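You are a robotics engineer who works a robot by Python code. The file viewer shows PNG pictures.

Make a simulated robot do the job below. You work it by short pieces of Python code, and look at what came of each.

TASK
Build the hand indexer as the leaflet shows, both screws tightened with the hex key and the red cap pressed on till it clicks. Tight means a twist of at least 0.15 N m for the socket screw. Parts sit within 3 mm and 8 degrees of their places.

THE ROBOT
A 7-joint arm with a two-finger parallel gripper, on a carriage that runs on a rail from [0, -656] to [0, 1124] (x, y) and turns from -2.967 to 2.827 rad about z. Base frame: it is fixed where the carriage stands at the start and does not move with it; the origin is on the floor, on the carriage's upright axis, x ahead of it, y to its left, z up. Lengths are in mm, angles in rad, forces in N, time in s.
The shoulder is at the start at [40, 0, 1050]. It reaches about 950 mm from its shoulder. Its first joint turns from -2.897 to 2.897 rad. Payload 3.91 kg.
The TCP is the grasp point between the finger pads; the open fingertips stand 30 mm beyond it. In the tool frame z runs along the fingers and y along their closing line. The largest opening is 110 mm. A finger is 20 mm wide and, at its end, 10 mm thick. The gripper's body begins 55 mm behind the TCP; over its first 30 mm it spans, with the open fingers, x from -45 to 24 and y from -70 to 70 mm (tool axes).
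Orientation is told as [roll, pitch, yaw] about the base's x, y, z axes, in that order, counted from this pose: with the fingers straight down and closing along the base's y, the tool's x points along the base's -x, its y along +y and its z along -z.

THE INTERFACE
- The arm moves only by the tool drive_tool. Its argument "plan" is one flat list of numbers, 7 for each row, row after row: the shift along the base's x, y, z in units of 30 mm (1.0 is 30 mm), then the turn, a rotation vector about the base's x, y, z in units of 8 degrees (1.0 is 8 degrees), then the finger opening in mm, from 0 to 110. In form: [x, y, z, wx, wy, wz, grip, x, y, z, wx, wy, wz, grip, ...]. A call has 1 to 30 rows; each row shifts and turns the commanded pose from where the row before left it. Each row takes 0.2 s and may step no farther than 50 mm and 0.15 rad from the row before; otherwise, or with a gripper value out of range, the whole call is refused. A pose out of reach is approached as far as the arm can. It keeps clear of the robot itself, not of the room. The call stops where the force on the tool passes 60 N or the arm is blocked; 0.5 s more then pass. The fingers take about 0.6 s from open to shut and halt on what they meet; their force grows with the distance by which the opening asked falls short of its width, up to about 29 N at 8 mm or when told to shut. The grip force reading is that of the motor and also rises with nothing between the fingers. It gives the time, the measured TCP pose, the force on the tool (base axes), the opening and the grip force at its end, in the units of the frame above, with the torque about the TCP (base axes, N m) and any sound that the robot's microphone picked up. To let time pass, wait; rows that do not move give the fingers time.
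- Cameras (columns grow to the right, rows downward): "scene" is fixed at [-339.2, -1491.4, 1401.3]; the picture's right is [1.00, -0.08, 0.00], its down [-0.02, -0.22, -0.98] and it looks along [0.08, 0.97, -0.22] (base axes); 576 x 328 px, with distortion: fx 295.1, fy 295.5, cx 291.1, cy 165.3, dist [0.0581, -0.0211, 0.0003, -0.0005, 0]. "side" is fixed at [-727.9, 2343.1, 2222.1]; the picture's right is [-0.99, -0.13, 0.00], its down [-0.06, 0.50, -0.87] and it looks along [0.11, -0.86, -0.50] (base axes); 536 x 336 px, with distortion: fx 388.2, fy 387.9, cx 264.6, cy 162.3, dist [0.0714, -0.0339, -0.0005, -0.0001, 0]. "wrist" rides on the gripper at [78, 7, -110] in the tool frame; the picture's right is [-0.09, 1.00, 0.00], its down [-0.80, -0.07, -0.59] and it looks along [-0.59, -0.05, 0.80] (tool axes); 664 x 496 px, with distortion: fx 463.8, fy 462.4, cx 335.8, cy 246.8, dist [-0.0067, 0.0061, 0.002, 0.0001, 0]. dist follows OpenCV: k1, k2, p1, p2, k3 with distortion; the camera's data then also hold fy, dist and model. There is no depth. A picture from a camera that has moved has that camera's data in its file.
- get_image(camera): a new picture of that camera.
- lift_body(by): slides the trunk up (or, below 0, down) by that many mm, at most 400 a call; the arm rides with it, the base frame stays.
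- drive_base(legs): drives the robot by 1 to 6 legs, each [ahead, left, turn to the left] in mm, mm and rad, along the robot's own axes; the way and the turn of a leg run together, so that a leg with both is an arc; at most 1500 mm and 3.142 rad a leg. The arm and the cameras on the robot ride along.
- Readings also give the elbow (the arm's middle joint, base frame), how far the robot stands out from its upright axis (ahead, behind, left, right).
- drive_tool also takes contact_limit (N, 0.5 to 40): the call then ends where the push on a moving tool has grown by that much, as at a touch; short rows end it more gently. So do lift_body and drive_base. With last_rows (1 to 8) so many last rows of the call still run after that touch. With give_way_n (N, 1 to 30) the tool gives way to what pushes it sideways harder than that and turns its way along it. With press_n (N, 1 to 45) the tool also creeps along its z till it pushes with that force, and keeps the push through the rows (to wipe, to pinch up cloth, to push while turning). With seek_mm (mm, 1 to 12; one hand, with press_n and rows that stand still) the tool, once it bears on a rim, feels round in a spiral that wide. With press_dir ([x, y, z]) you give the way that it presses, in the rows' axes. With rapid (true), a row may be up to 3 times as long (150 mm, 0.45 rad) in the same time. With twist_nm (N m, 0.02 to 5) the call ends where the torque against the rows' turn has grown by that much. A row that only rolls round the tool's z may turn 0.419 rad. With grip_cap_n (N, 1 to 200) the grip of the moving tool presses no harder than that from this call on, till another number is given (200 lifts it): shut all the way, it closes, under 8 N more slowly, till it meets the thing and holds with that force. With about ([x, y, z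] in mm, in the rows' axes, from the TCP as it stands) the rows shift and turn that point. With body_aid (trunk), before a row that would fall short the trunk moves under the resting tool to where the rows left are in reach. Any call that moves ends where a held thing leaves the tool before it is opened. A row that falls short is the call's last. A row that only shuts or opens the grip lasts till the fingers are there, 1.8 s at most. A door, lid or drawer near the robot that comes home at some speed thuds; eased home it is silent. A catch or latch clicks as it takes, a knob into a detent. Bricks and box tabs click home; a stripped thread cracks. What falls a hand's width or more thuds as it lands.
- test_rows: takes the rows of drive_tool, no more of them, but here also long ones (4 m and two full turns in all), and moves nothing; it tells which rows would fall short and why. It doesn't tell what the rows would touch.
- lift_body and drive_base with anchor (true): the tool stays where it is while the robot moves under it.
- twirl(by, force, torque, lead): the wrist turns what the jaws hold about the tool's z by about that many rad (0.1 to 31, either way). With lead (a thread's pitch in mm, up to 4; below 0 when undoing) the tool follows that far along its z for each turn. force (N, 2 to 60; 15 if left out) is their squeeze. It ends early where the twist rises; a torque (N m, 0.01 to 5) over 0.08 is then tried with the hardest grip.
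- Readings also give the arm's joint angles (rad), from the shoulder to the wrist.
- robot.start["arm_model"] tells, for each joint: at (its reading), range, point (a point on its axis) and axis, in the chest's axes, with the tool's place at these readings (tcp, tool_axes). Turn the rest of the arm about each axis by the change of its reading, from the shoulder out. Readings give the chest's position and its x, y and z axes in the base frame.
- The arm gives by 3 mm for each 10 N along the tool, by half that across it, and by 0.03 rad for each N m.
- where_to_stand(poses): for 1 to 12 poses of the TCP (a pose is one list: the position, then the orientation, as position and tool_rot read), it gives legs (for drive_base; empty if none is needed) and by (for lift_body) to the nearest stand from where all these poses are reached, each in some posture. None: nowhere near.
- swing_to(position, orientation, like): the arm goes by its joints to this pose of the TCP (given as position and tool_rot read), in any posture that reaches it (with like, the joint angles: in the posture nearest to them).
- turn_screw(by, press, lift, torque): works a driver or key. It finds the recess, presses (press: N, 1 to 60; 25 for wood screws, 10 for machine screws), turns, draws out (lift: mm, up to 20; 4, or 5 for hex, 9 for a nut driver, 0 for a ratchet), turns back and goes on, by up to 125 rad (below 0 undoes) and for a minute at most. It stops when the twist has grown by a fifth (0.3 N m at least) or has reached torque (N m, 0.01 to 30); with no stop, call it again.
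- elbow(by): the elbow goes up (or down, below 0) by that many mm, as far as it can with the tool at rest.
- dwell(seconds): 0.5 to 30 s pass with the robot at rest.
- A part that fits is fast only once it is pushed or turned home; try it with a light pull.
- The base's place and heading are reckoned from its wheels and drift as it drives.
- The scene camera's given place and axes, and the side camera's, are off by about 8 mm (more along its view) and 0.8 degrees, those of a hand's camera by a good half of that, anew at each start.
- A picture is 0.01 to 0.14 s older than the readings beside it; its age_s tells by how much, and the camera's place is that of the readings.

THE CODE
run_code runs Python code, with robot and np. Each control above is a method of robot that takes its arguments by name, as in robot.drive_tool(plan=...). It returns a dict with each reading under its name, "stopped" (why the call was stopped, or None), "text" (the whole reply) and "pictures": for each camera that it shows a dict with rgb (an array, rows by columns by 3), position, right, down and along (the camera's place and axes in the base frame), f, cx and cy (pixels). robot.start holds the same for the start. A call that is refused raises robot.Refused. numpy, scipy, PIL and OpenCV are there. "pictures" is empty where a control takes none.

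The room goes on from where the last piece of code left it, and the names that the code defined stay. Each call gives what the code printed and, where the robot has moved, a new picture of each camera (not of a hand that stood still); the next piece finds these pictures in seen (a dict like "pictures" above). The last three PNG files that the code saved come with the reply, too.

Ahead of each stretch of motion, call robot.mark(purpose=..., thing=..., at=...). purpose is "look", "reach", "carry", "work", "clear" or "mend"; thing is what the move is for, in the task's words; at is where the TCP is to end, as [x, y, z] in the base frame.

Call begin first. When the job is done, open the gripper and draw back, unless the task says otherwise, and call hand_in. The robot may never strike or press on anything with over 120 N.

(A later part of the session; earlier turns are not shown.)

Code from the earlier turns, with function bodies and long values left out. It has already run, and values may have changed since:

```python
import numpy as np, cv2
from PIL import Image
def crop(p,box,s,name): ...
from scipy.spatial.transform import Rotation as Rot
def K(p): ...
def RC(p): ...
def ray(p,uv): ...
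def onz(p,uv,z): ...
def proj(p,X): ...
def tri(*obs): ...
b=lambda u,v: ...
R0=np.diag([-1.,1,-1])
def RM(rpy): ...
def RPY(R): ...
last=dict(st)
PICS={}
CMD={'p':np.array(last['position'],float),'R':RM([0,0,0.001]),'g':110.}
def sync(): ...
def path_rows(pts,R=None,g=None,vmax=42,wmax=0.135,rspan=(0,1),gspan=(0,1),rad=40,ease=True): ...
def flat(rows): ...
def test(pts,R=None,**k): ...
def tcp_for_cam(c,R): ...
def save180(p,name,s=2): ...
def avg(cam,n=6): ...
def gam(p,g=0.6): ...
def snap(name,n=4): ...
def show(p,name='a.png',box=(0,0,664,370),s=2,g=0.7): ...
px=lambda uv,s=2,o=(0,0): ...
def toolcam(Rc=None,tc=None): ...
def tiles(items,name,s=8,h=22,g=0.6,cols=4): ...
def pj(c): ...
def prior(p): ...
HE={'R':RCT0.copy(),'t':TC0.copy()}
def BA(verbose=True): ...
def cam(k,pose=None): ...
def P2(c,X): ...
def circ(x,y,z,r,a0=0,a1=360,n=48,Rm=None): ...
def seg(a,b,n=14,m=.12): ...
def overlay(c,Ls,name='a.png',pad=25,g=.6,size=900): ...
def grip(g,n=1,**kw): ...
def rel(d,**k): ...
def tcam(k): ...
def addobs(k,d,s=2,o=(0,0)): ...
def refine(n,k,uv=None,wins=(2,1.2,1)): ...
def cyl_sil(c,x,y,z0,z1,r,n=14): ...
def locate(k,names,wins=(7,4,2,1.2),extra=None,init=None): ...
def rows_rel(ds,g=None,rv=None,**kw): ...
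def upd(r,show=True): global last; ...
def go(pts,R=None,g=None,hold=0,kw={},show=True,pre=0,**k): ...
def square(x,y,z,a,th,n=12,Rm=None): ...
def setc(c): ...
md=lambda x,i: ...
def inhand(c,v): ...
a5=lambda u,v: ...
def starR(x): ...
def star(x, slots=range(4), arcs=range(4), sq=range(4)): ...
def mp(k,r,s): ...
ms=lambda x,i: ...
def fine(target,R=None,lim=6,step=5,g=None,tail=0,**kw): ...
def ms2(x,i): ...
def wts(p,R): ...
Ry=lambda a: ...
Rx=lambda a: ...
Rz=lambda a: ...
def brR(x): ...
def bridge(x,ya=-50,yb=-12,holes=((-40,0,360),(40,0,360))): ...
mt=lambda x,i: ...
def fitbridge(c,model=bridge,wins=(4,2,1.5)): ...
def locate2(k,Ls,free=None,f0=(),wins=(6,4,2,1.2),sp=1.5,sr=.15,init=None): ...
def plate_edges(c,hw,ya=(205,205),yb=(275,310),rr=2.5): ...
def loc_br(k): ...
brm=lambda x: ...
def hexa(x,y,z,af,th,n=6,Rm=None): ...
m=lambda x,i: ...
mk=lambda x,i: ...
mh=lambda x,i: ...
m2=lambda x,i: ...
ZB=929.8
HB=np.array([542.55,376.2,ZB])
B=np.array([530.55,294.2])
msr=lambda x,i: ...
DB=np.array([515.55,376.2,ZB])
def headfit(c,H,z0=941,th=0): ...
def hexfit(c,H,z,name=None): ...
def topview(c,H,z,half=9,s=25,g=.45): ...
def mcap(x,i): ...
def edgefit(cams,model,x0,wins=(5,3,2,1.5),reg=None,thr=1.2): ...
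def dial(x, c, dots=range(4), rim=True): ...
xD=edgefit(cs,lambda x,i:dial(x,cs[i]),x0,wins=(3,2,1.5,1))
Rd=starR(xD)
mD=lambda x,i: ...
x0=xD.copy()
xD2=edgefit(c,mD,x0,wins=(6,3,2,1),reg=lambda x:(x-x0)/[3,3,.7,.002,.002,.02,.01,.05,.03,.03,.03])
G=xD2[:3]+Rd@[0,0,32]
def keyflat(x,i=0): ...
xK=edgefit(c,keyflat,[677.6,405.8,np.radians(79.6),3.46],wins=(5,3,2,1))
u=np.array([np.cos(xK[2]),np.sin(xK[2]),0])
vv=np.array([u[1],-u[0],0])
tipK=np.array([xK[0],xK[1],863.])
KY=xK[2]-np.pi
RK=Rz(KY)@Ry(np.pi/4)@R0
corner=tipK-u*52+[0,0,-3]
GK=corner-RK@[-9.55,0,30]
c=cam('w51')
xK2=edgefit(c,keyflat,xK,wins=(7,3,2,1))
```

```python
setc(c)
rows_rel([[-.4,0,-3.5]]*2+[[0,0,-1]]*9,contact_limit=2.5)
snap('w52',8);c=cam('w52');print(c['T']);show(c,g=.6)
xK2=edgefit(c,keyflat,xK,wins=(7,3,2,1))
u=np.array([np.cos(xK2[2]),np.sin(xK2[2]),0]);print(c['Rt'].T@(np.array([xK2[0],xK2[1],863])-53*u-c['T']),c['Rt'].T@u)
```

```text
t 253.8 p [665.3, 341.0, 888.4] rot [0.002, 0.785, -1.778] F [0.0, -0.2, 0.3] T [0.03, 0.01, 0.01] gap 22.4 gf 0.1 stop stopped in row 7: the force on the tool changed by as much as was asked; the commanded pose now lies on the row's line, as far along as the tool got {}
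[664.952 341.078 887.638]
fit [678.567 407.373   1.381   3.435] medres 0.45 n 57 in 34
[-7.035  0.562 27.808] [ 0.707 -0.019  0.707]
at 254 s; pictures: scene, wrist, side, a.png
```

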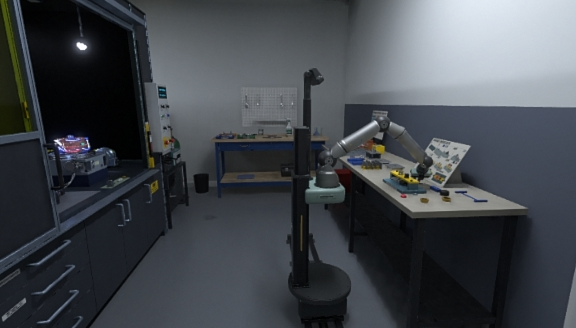

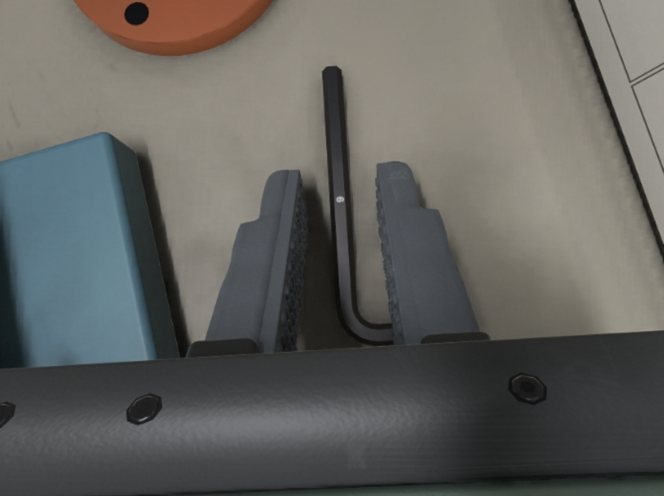

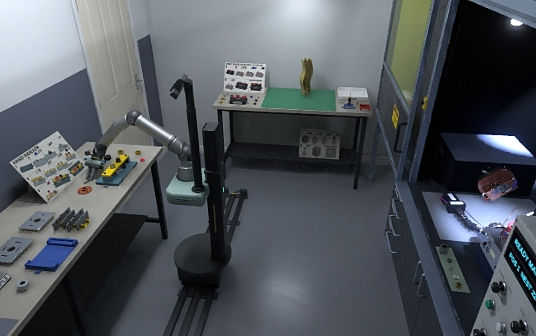

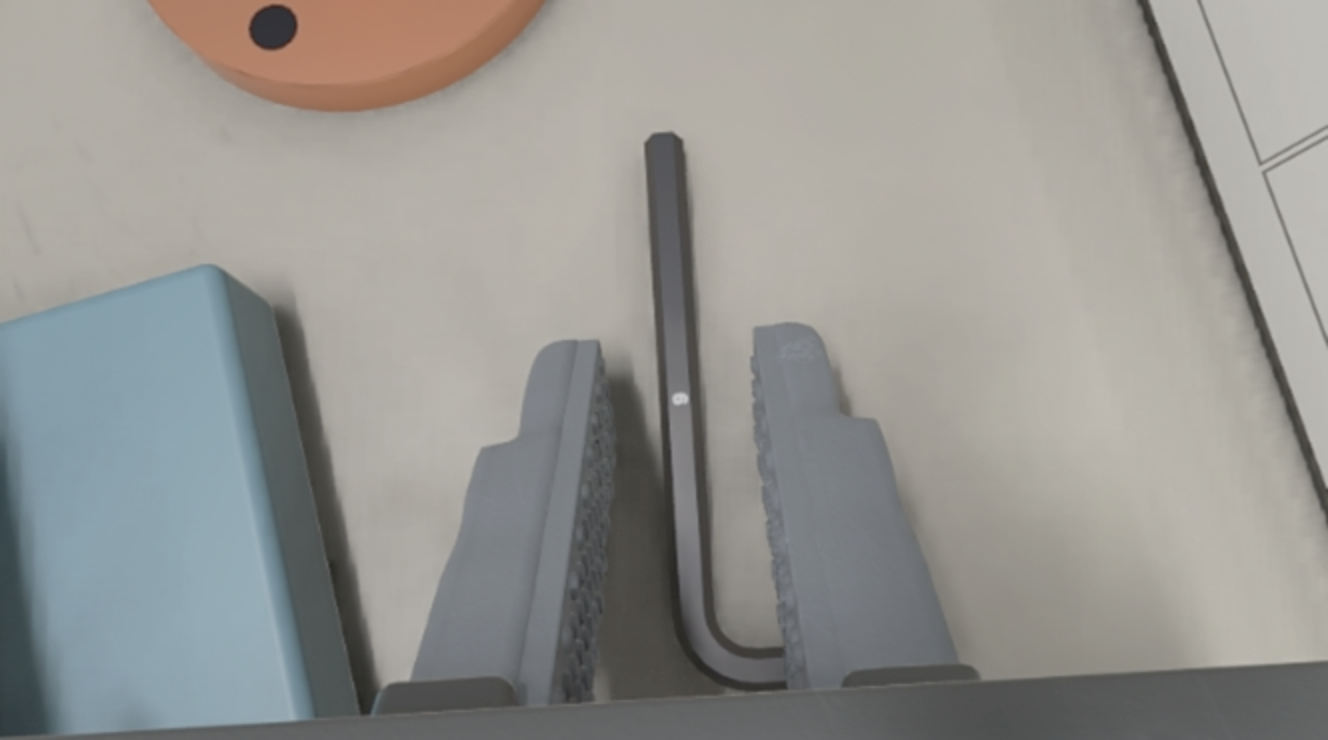

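```python
r=upd(robot.drive_tool(plan=flat([[0,0,-.7/30,0,0,0,22],[0]*6+[0],[0]*6+[0]]),grip_cap_n=200));CMD['g']=0;sync();CMD['R']=RK
snap('w53',8);c53=cam('w53');print(c53['T'])
robot.mark(purpose='carry',thing='hex key',at=[542,400,1005])
rows_rel([[0,0,3],[0,0,8],[0,0,12],[0,0,7]])
snap('w54',8)
Image.fromarray(np.hstack([cv2.resize(gam(PICS[k],.55)[40:350,270:420],None,fx=3,fy=3,interpolation=cv2.INTER_CUBIC) for k in('w52','w53','w54')])).save('a.png')
```

```text
t 254.7 p [665.2, 341.0, 888.4] rot [0.002, 0.785, -1.778] F [-0.6, 0.4, 0.9] T [-0.01, 0.01, 0.0] gap 6.2 gf 29.0 stop None {'mean force': [0.45, -0.3, -0.05]}
[664.899 341.067 887.637]
t 255.9 p [665.0, 340.4, 919.3] rot [0.002, 0.785, -1.778] F [0.2, 0.0, 0.7] T [0.04, 0.0, -0.02] gap 6.2 gf 29.1 stop None {}
at 256 s; pictures: scene, wrist, side, a.png
```

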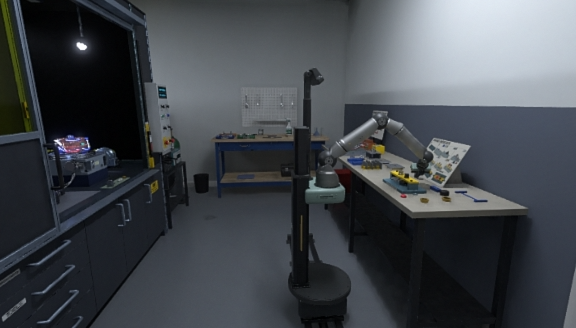

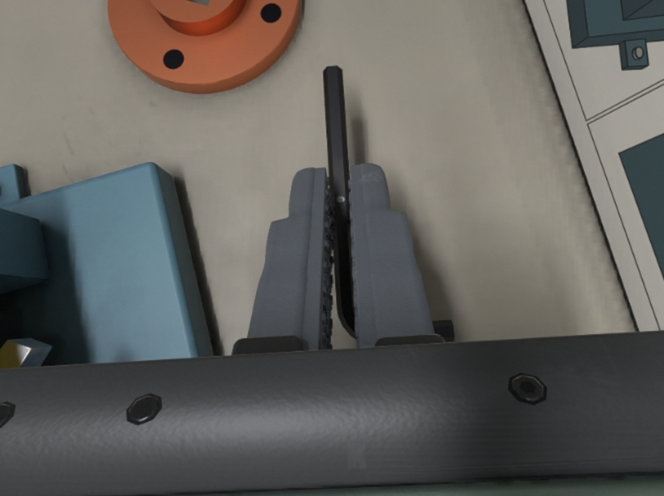

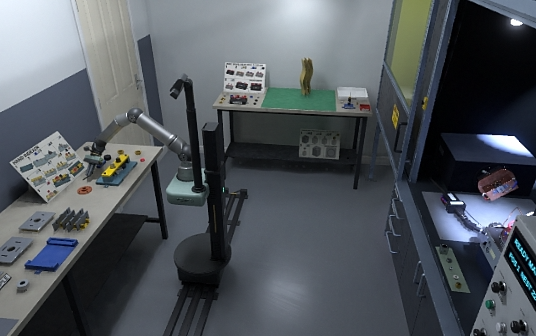

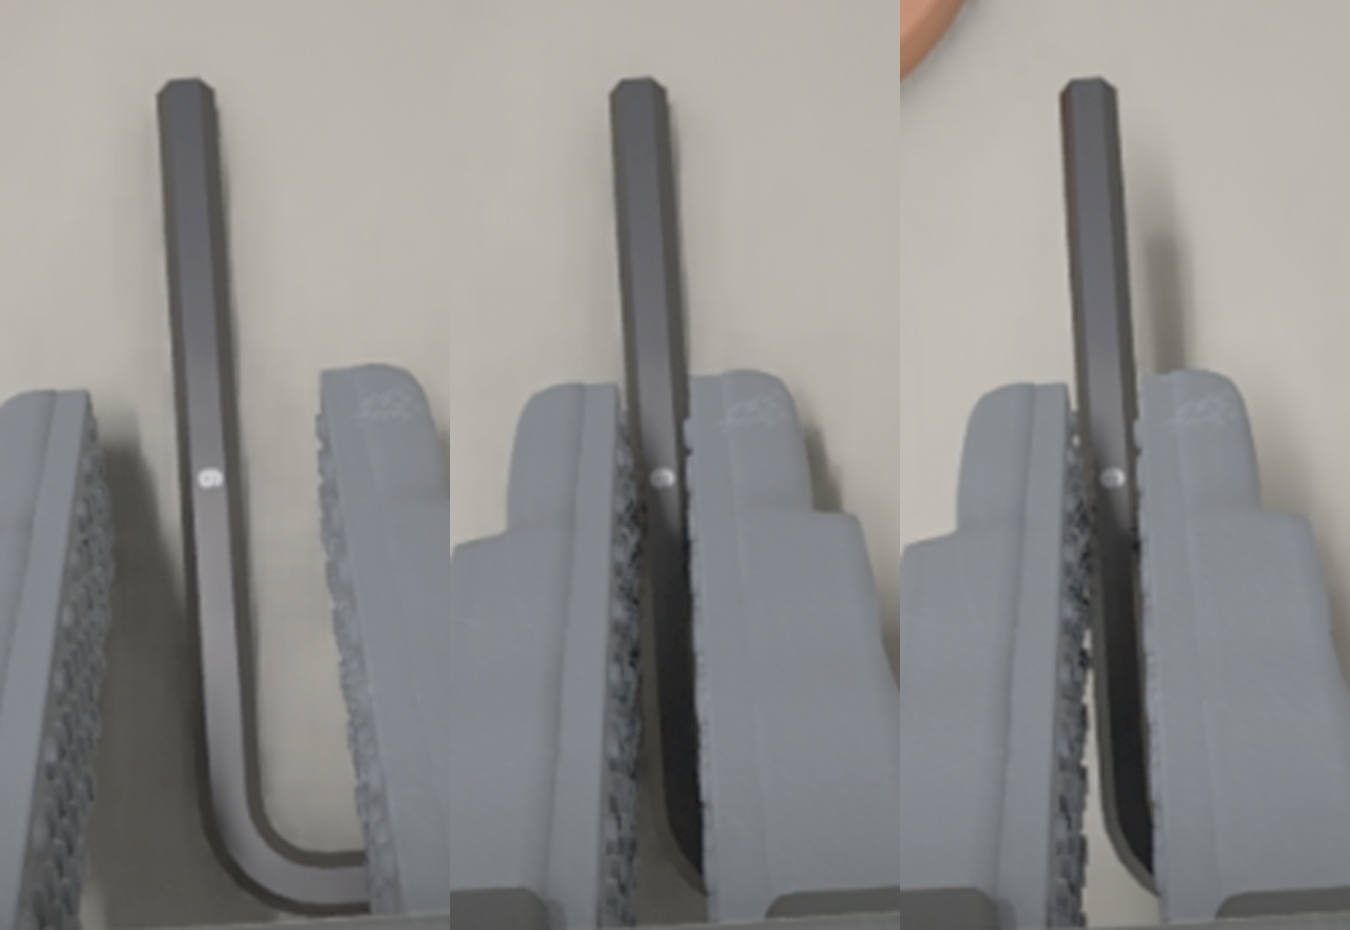

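```python
def tlcam(k): return cam(k,(np.zeros(3),np.eye(3)))
def keyframe(x):
    # x: pivot angle, side angle, length from the pinch to the tip, y at the pinch, offset from the pad corner, roll
    d=np.array([np.sin(x[0]),x[1],np.cos(x[0])]);d/=np.linalg.norm(d);n=np.array([np.cos(x[0]),0,-np.sin(x[0])]);s=np.cross(d,n)
    Q=Rot.from_rotvec(d*x[5]).as_matrix();P=np.array([-9.55,x[3],30])+x[4]*np.array([.7071,0,-.7071])
    return P+d*x[2],d,Q@n,Q@s
def keymodel(x,i=0,tipedge=True,l0=1,l1=36):
    t,d,n,s=keyframe(x);C=[t+3.43*(np.cos(a)*s+np.sin(a)*n) for a in np.radians([0,60,120,180])]
    L=[seg(q-d*l0,q-d*l1,20,0) for q in C]
    return L+([seg(C[j],C[j+1],6,.2) for j in range(3)] if tipedge else [])
ct=tlcam('w54');x0=np.array([np.pi/4,0,51.5,0,2.7,0])
xT=edgefit(ct,keymodel,x0,wins=(3,2,1.2),reg=lambda x:(x-x0)/[.001,.05,5,1,.01,.2]);overlay(ct,keymodel(xT),'a.png')
KT,KD,_,_=keyframe(xT);print(KT,KD)
def Ruse(psi,a=None): return Rz(psi)@Ry(-(xT[0] if a is None else a))@R0
ZH=937.6
psi=np.radians(-78);RU=Ruse(psi);TU=np.array([HB[0],HB[1],ZH+9])-RU@KT;print(TU)
PTH=[[660,345,1020],TU+[0,0,25],TU]
test(PTH,RU,rspan=(.12,.88),rad=[45,22],vmax=28)
```

```text
fit [ 0.785  0.004 51.888 -0.251  2.7   -0.003] medres 0.17 n 96 in 96
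[29.047 -0.024 64.784] [0.707 0.004 0.707]
[ 537.32   400.918 1012.95 ]
18 every row is in reach
at 256 s; pictures: scene, wrist, side, a.png
```

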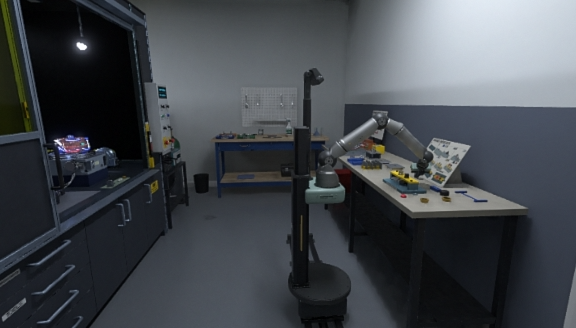

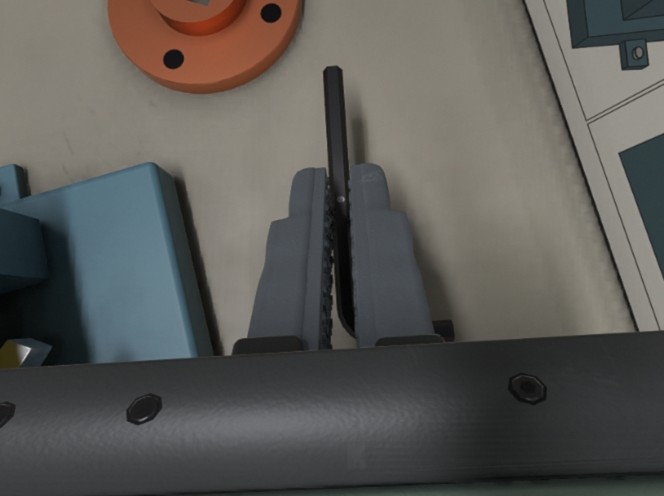

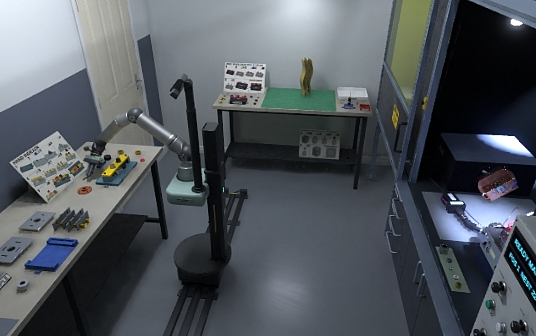

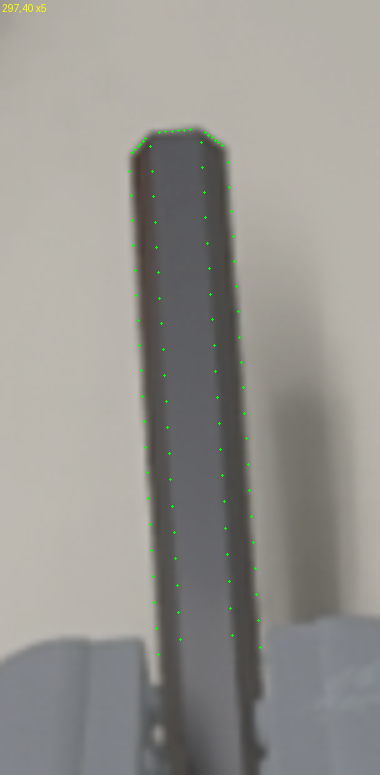

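```python
robot.mark(purpose='carry',thing='hex key',at=list(TU-[0,0,13]))
go(PTH,RU,rspan=(.12,.88),rad=[45,22],vmax=28,hold=1);print(last['joint angles'])
snap('w55',12);c=cam('w55');print(c['T']);show(c,g=.6)
```

```text
t 260.0 p [535.5, 398.7, 1010.5] rot [-0.005, -0.781, -1.359] F [0.3, 0.4, 0.3] T [0.01, -0.01, 0.01] gap 6.2 gf 28.4 stop None {}
[-1.018, 0.67, -0.661, 1.653, -0.4, 1.159, 1.995]
[ 535.013  398.801 1011.015]
at 260 s; pictures: scene, wrist, side, a.png
```

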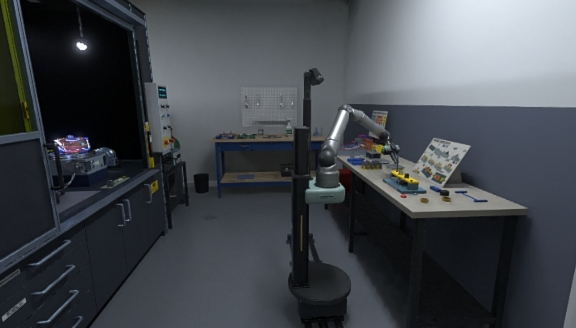

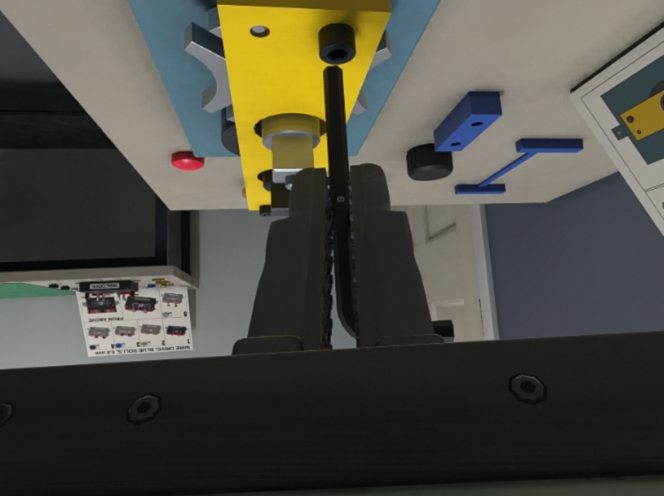

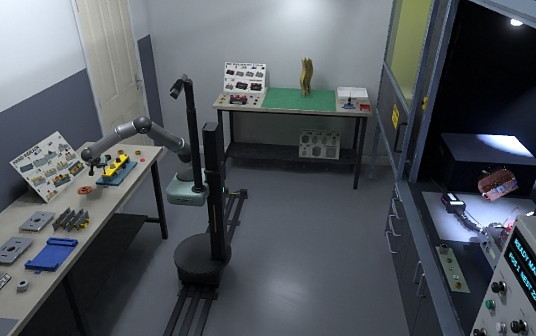

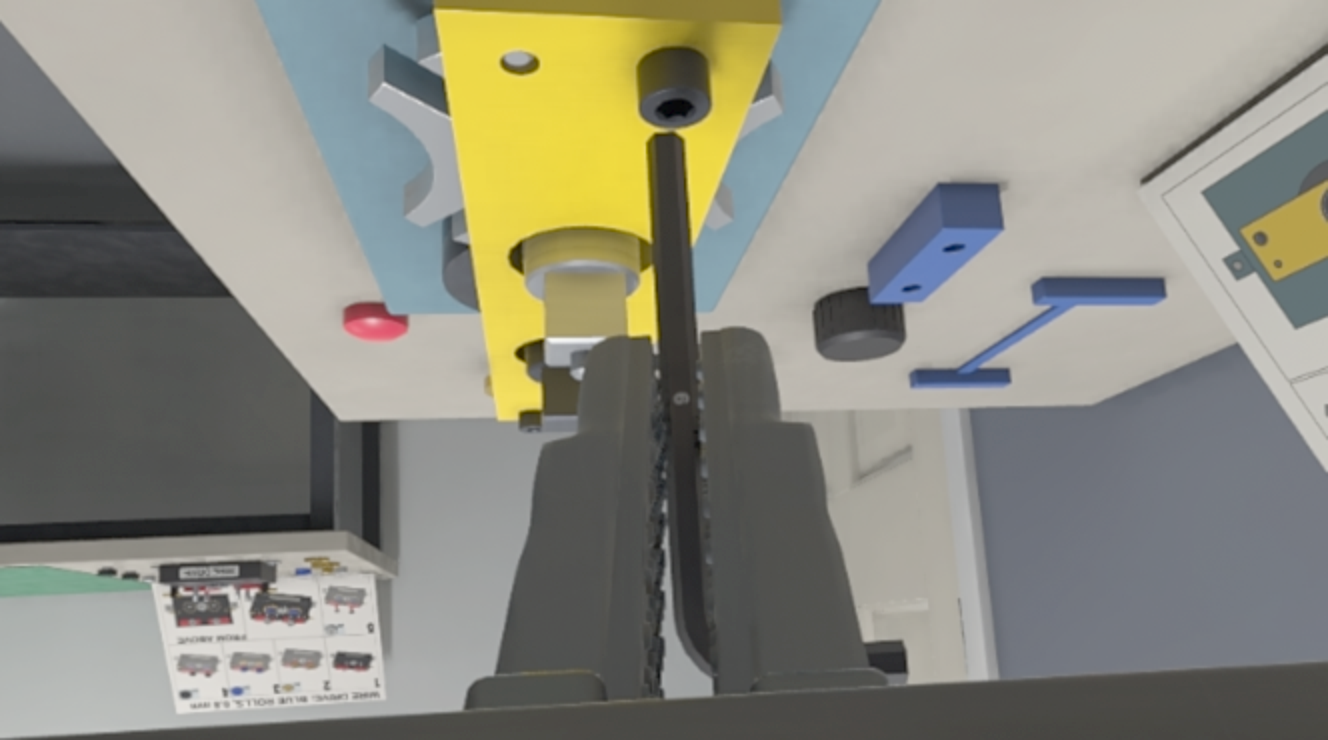

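```python
LB3=[seg([502.55,125,ZB],[502.55,330,ZB],15,0),seg([502.55,330,ZB],[502.55,387,ZB],25,0),seg([558.55,305,ZB],[558.55,387,ZB],30,0),seg([504,388.9,ZB],[557,388.9,ZB],30,0),circ(*B,ZB,19.2,50,190,20),circ(*DB,3.3,n=20)]
c,LL=locate2('w55',LB3,sr=.15)
def headm(c,H):
    a=np.degrees(np.arctan2(*(H-c['position'])[[1,0]]))
    return lambda x,i=0:[circ(x[0],x[1],x[2]-.15,6.3,a-60,a+60,16),circ(x[0],x[1],ZB,6.5,a+110,a+250,20),circ(x[0],x[1],x[2],3.6,a+110,a+250,12)]+cyl_sil(c,x[0],x[1],ZB,ZB+7.5,6.5,8)
hm=headm(c,HB);xhB=edgefit(c,hm,[HB[0],HB[1],937.8],wins=(3,2,1.2));overlay(c,LL[1:]+hm(xhB),'b.png',size=1400)
tip=c['T']+c['Rt']@KT;print('tip',tip,'dir',c['Rt']@KD,'e',xhB-tip)
t=topview(c,xhB,xhB[2]-.3,half=7,s=40,g=.5).astype(float).mean(2);lo,hi=np.percentile(t,[1,70]);Image.fromarray(np.clip((t-lo)/(hi-lo)*255,0,255).astype(np.uint8)).save('c.png')
```

```text
fit [ 0.028  1.184 -1.023  0.099 -0.01  -0.124] medres 0.17 n 139 in 137
w55 T [ 535.041  399.985 1009.992] rpy [-0.0043, -0.779, -1.3599]
fit [542.072 375.799 937.661] medres 0.18 n 62 in 58
tip [539.949 375.628 943.484] dir [ 0.     0.006 -1.   ] e [ 2.123  0.172 -5.823]
at 260 s; pictures: b.png, c.png
```

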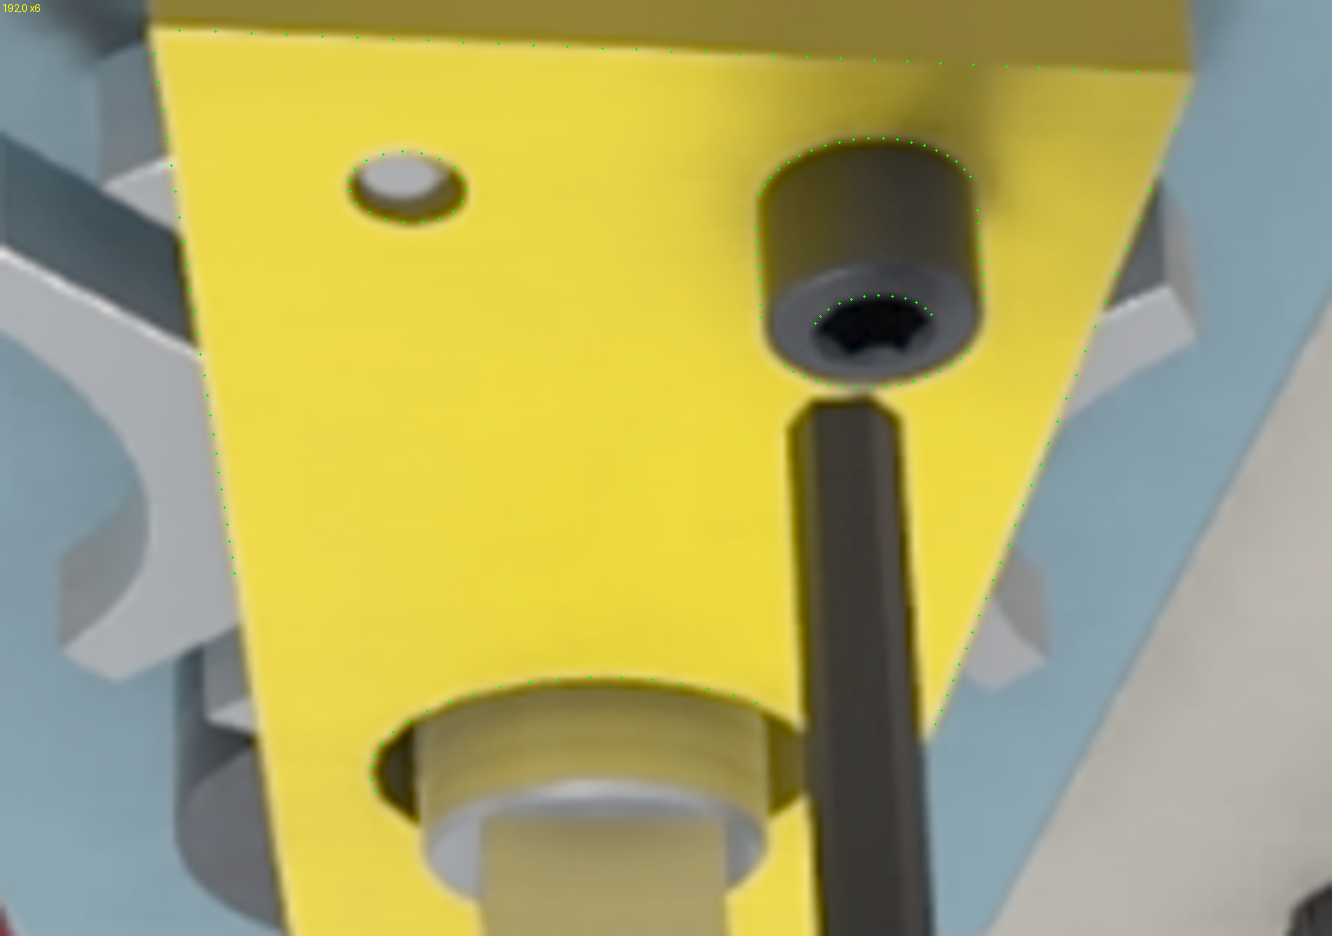

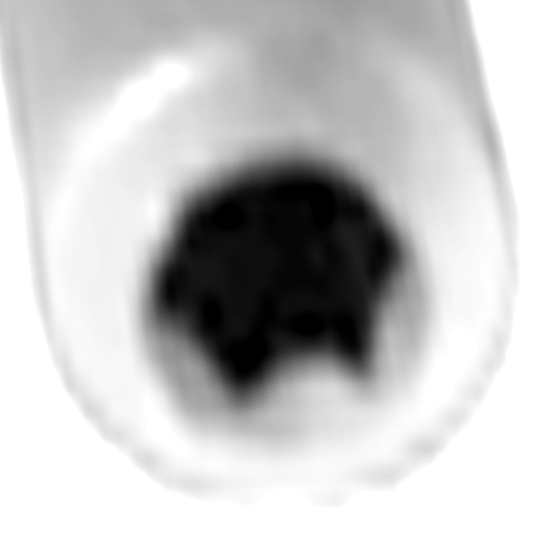

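```python
SB=xhB.copy();setc(c)
robot.mark(purpose='work',thing='hex key in the left screw',at=list(TU-[0,0,13]))
rows_rel([[.8,.05,-1.5]]*2,contact_limit=3)
def keyerr(k,L,S,n=8,name='a.png'):
    snap(k,n);c,LL=locate2(k,L,sr=.15);tip=c['T']+c['Rt']@KT;print('tip',tip,'dir',c['Rt']@KD,'e',S-tip)
    overlay(c,[circ(*S,6.3,n=30)]+[c['T']+L_@c['Rt'].T for L_ in keymodel(xT,l1=14)],name,pad=20,g=.45);setc(c);return c,S-tip
c,e=keyerr('w56',LB3,SB)
```

```text
t 260.9 p [537.8, 400.7, 1008.2] rot [-0.005, -0.781, -1.359] F [0.2, 1.1, -0.7] T [-0.02, 0.01, 0.0] gap 6.2 gf 28.5 stop None {}
fit [-0.141  0.794 -1.465  0.141 -0.017 -0.111] medres 0.18 n 136 in 133
w56 T [ 537.818  401.061 1007.439] rpy [-0.0044, -0.7796, -1.36]
tip [542.721 376.66  940.947] dir [ 0.     0.006 -1.   ] e [-0.648 -0.861 -3.286]
at 261 s; pictures: scene, wrist, side, a.png
```

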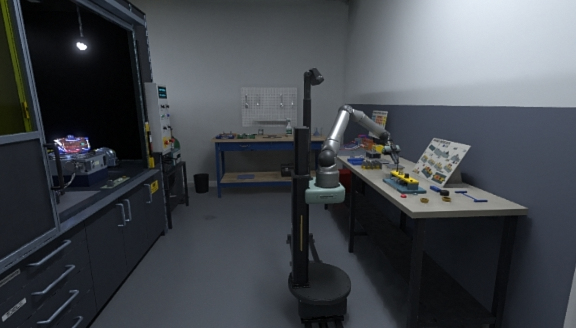

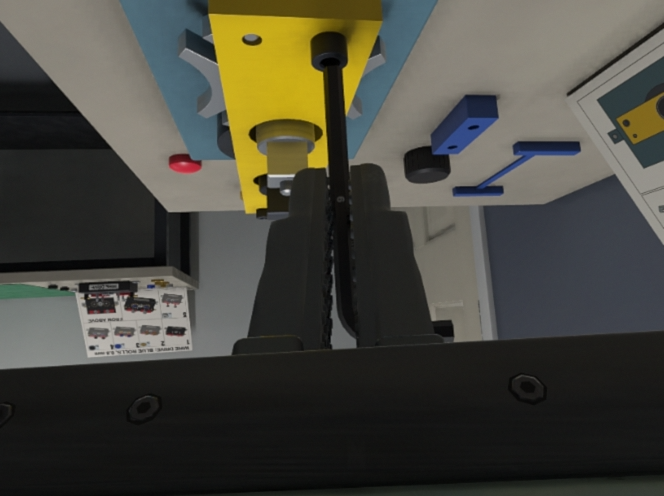

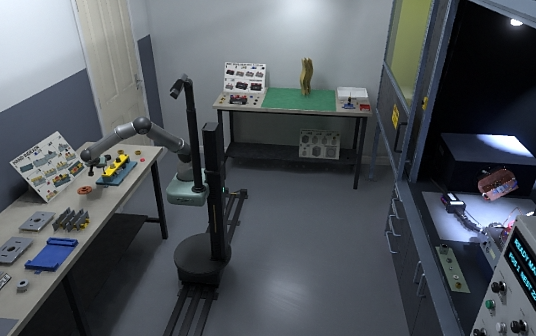

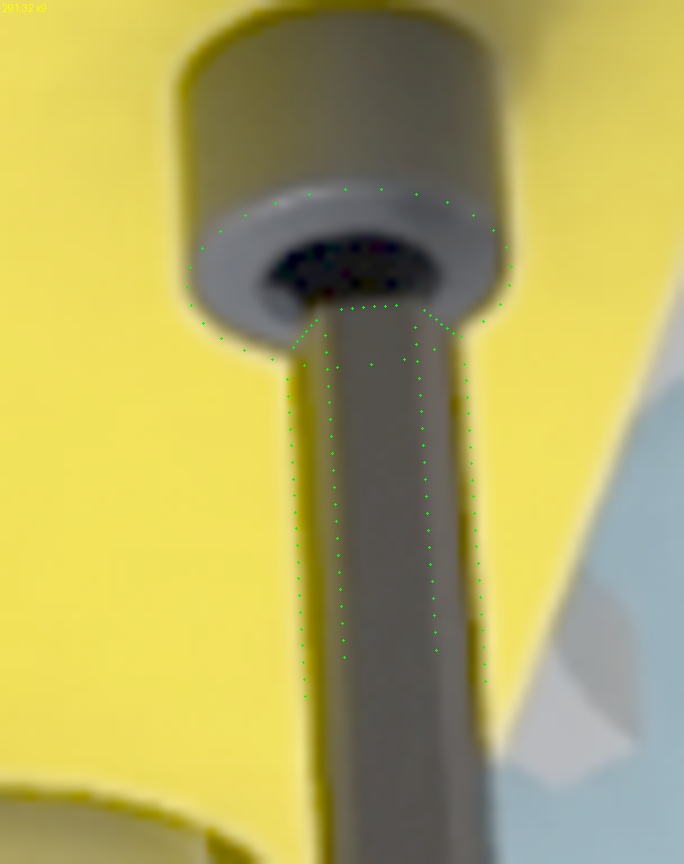

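```python
rows_rel([[e[0]/2,e[1]/2,-.9]]*2,contact_limit=3)
c,e=keyerr('w57',LB3,SB,name='b.png')
if np.linalg.norm(e[:2])<.8:
    rows_rel([[e[0],e[1],-.3]]+[[0,0,-.8]]*9,contact_limit=3)
    c,e=keyerr('w58',LB3,SB)
```

```text
t 261.5 p [536.3, 400.3, 1008.1] rot [-0.005, -0.781, -1.359] F [0.7, 0.6, 0.3] T [0.01, 0.03, 0.0] gap 6.2 gf 29.2 stop None {}
fit [ 0.754  0.558 -1.797  0.132 -0.013 -0.067] medres 0.18 n 138 in 135
w57 T [ 537.071  399.919 1006.056] rpy [-0.005, -0.7797, -1.3594]
tip [541.951 375.51  939.566] dir [-0.     0.006 -1.   ] e [ 0.121  0.289 -1.905]
t 262.9 p [537.8, 398.8, 1006.0] rot [-0.005, -0.781, -1.359] F [0.5, 0.5, 0.9] T [-0.01, 0.0, -0.03] gap 6.2 gf 29.4 stop stopped in row 5: the force on the tool changed by as much as was asked; the commanded pose now lies on the row's line, as far along as the tool got {}
fit [ 0.188  1.031 -1.618  0.132 -0.001 -0.064] medres 0.16 n 139 in 136
w58 T [ 537.203  400.137 1004.662] rpy [-0.0044, -0.7799, -1.36]
tip [542.114 375.72  938.176] dir [ 0.     0.006 -1.   ] e [-0.041  0.08  -0.515]
at 263 s; pictures: scene, wrist, side, b.png, a.png
```

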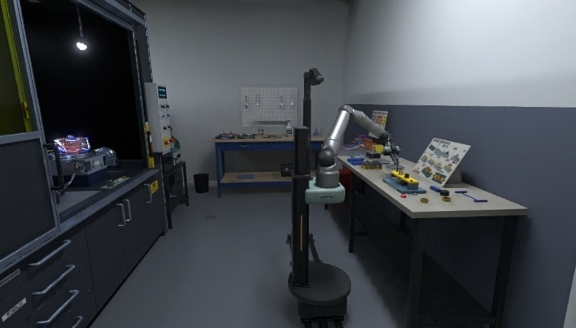

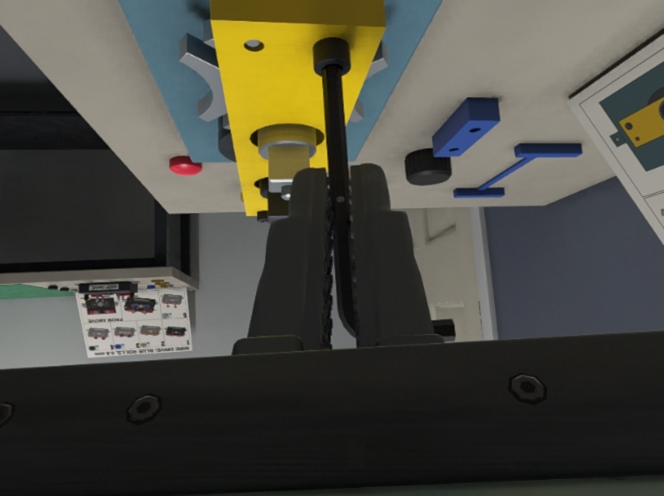

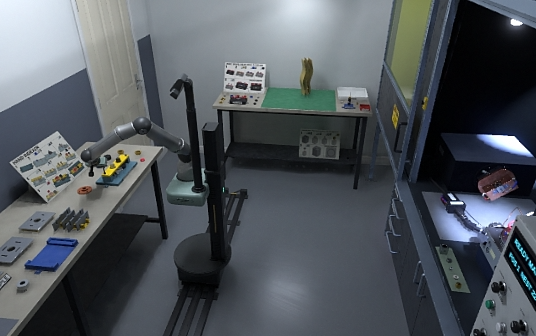

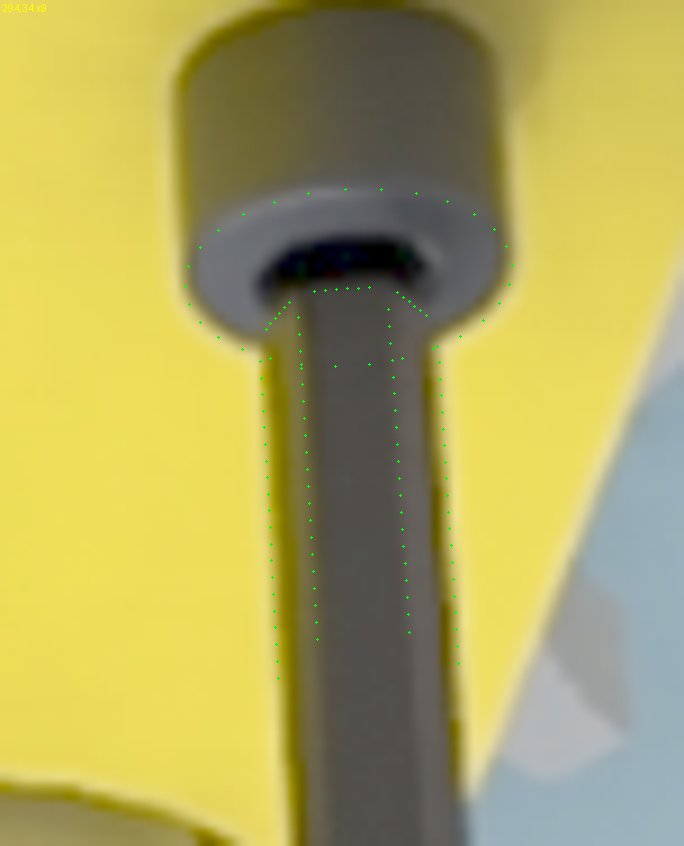

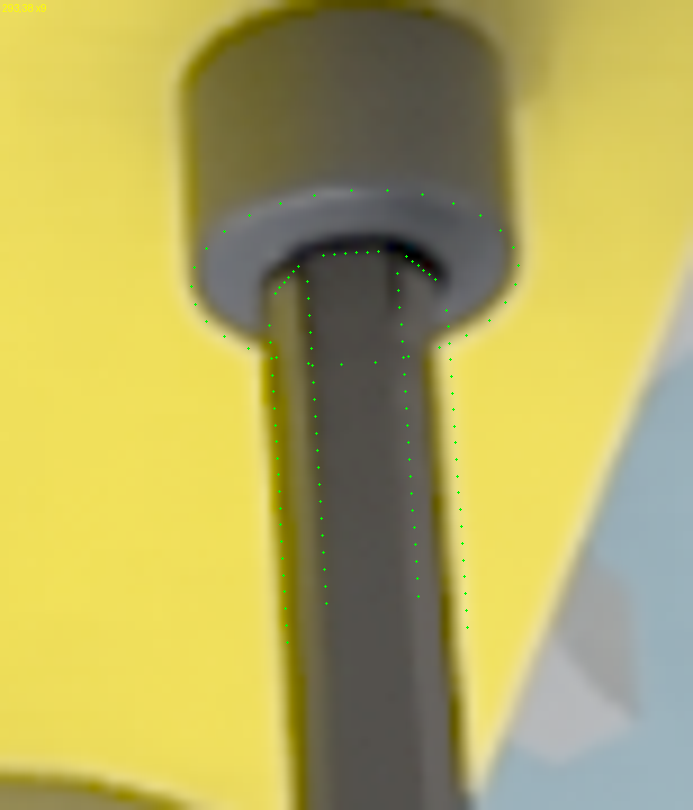

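```python
def refit_key(k,pivot=False,tipedge=False,l0=6):
    global xT,KT,KD
    ct=tlcam(k);x0=xT.copy()
    xT=edgefit(ct,lambda x,i:[keymodel(x,tipedge=tipedge,l0=l0)[j] for j in ((0,3,4,5,6) if tipedge else (0,3))],x0,wins=(3,2,1.2),reg=lambda x:(x-x0)/[.05 if pivot else .0001,.05,.001,.3,.001,.0001]);KT,KD,_,_=keyframe(xT);print(KT,KD)
refit_key('w58')
rows_rel([[.2,.15,-.4]]+[[0,0,-.6]]*3,contact_limit=10)
c,e=keyerr('w59',LB3,SB)
```

```text
fit [ 0.785 -0.005 51.888 -0.216  2.7   -0.003] medres 0.22 n 40 in 40
[29.046 -0.483 64.784] [ 0.707 -0.005  0.707]
t 264.0 p [538.0, 399.4, 1005.7] rot [-0.007, -0.783, -1.358] F [-0.5, 0.1, 3.9] T [-0.14, 0.01, -0.03] gap 6.2 gf 29.0 stop None {}
fit [ 0.152  0.358 -1.775  0.152 -0.012 -0.029] medres 0.17 n 137 in 132
w59 T [ 537.982  400.366 1004.555] rpy [-0.0065, -0.7822, -1.3589]
tip [542.369 375.683 938.129] dir [-0.01   0.001 -1.   ] e [-0.296  0.117 -0.468]
at 264 s; pictures: scene, wrist, side, a.png
```

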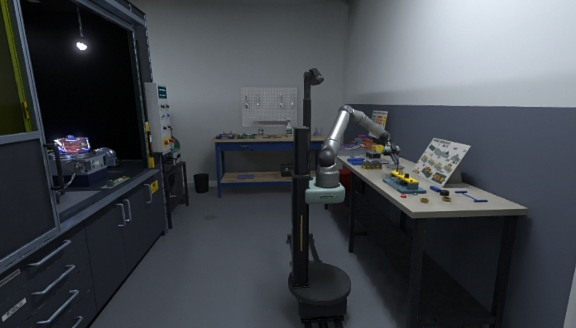

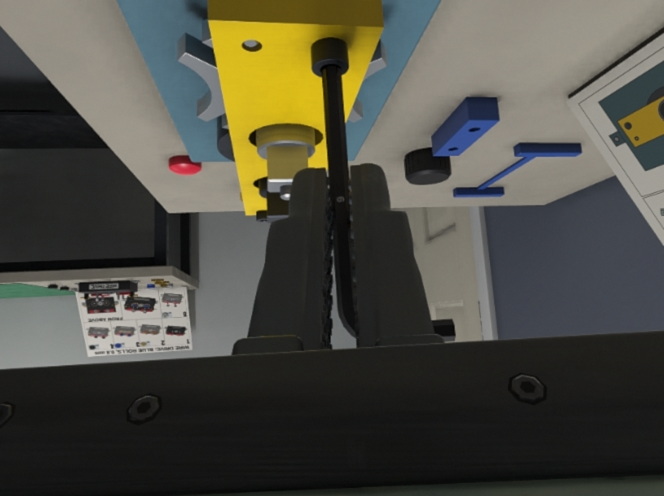

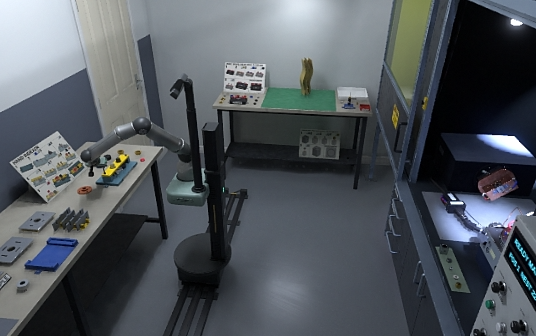

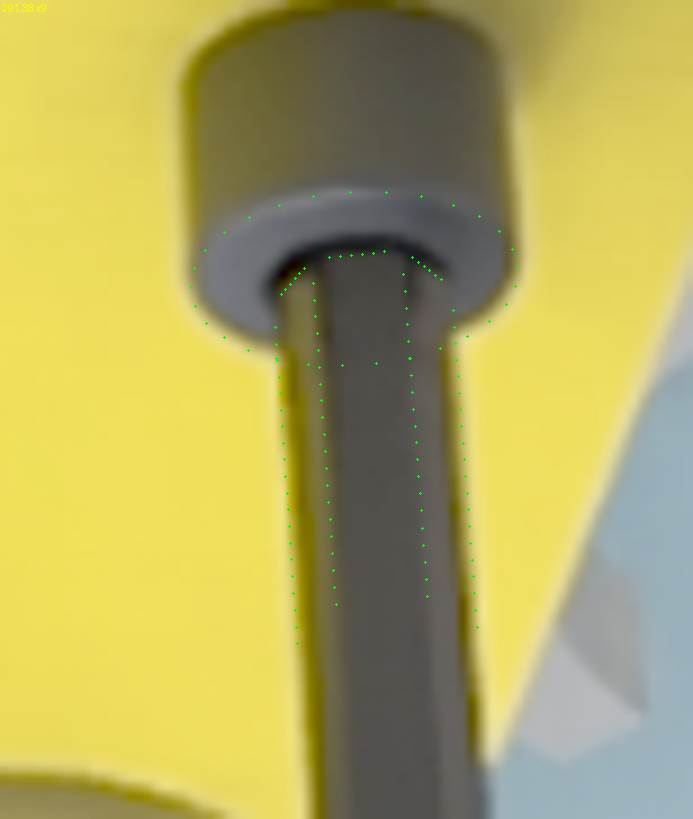

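```python
rayd=(KT-HE['t'])/np.linalg.norm(KT-HE['t']);dl=1.0*rayd
xT[2]+=dl@KD;xT[4]+=dl@[.7071,0,-.7071];KT,KD,_,_=keyframe(xT);print(xT,KT)
e=SB-(c['T']+c['Rt']@KT);print(e)
rows_rel([[0,0,2.4],[e[0],e[1],.3]],contact_limit=10)
c,e=keyerr('w60',LB3,SB,name='b.png');refit_key('w60');e=SB-(c['T']+c['Rt']@KT);print(e)
if np.linalg.norm(e[:2])<.8:
    rows_rel([[e[0],e[1],0]]+[[0,0,-.7]]*9,contact_limit=4)
    c,e=keyerr('w61',LB3,SB)
```

```text
[ 0.785 -0.005 52.38  -0.216  1.829 -0.003] [28.778 -0.486 65.747]
[-0.47   0.968  0.026]
t 264.8 p [538.6, 400.6, 1007.5] rot [-0.006, -0.781, -1.357] F [-0.1, 0.4, -1.3] T [0.0, 0.03, -0.03] gap 6.2 gf 28.9 stop None {}
fit [-0.237  0.608 -1.255  0.153 -0.026 -0.1  ] medres 0.17 n 135 in 133
w60 T [ 538.292  401.416 1006.036] rpy [-0.0055, -0.7794, -1.359]
tip [542.873 376.075 939.044] dir [-0.01   0.004 -1.   ] e [-0.8   -0.275 -1.383]
fit [ 0.785 -0.005 52.38  -0.251  1.829 -0.003] medres 0.17 n 40 in 40
[28.778 -0.532 65.747] [ 0.707 -0.005  0.707]
[-0.755 -0.266 -1.384]
at 265 s; pictures: scene, wrist, side, b.png
```

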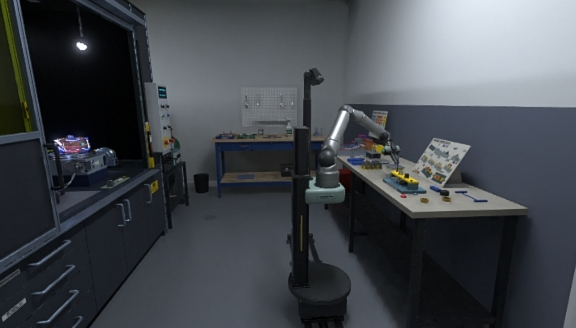

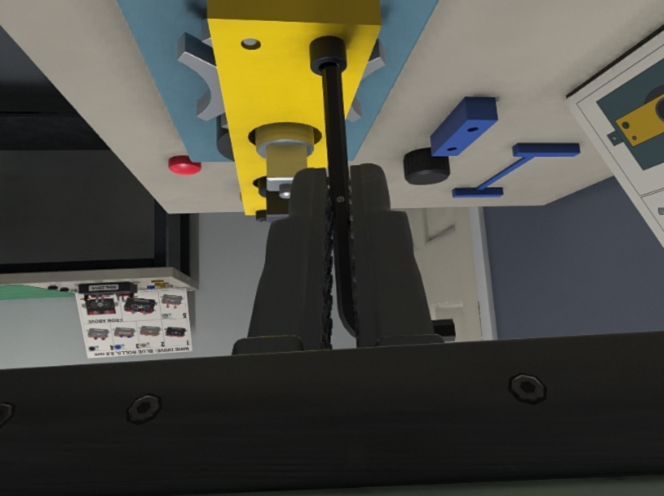

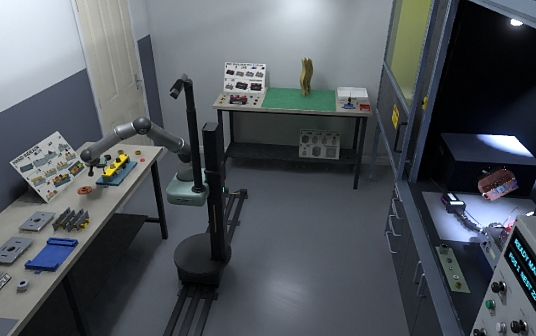

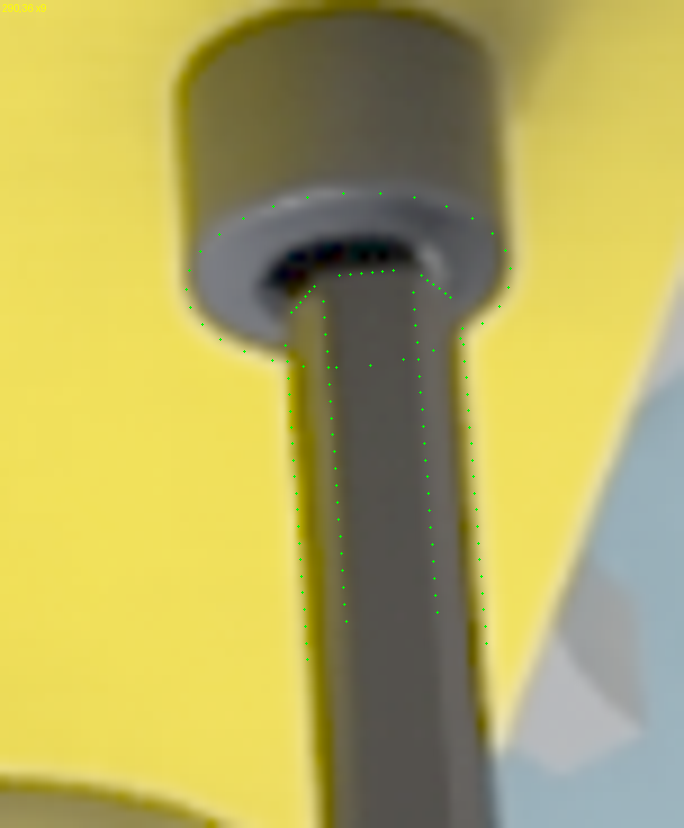

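```python
rows_rel([[e[0]/2,e[1]/4,-.25]]*2,contact_limit=4)
c,e=keyerr('w60b',LB3,SB,name='b.png')
if np.linalg.norm(e[:2])<.6:
    rows_rel([[e[0],e[1],0]]+[[0,0,-.7]]*9,contact_limit=5)
    c,e=keyerr('w61',LB3,SB)
```

```text
t 265.6 p [536.9, 400.0, 1006.5] rot [-0.006, -0.781, -1.357] F [-0.3, -0.1, 0.3] T [0.0, 0.03, -0.03] gap 6.2 gf 28.1 stop None {}
fit [ 0.035  0.414 -2.24   0.152 -0.015 -0.098] medres 0.17 n 138 in 137
w60b T [ 537.231  400.821 1004.271] rpy [-0.0049, -0.7796, -1.3594]
tip [541.8   375.466 937.283] dir [-0.01   0.004 -1.   ] e [0.273 0.333 0.378]
t 268.5 p [538.0, 402.0, 1001.9] rot [-0.007, -0.781, -1.358] F [0.0, 0.1, -0.4] T [-0.03, 0.02, -0.05] gap 6.2 gf 29.3 stop stopped in row 10: the force on the tool changed by as much as was asked; the commanded pose now lies on the row's line, as far along as the tool got {}
fit [ 0.296 -0.213 -1.883  0.136 -0.002 -0.02 ] medres 0.17 n 138 in 137
w61 T [537.37  401.639 999.832] rpy [-0.0058, -0.7797, -1.359]
tip [541.892 376.264 932.849] dir [-0.01   0.004 -1.   ] e [ 0.181 -0.465  4.812]
at 268 s; pictures: scene, wrist, side, b.png, a.png
```

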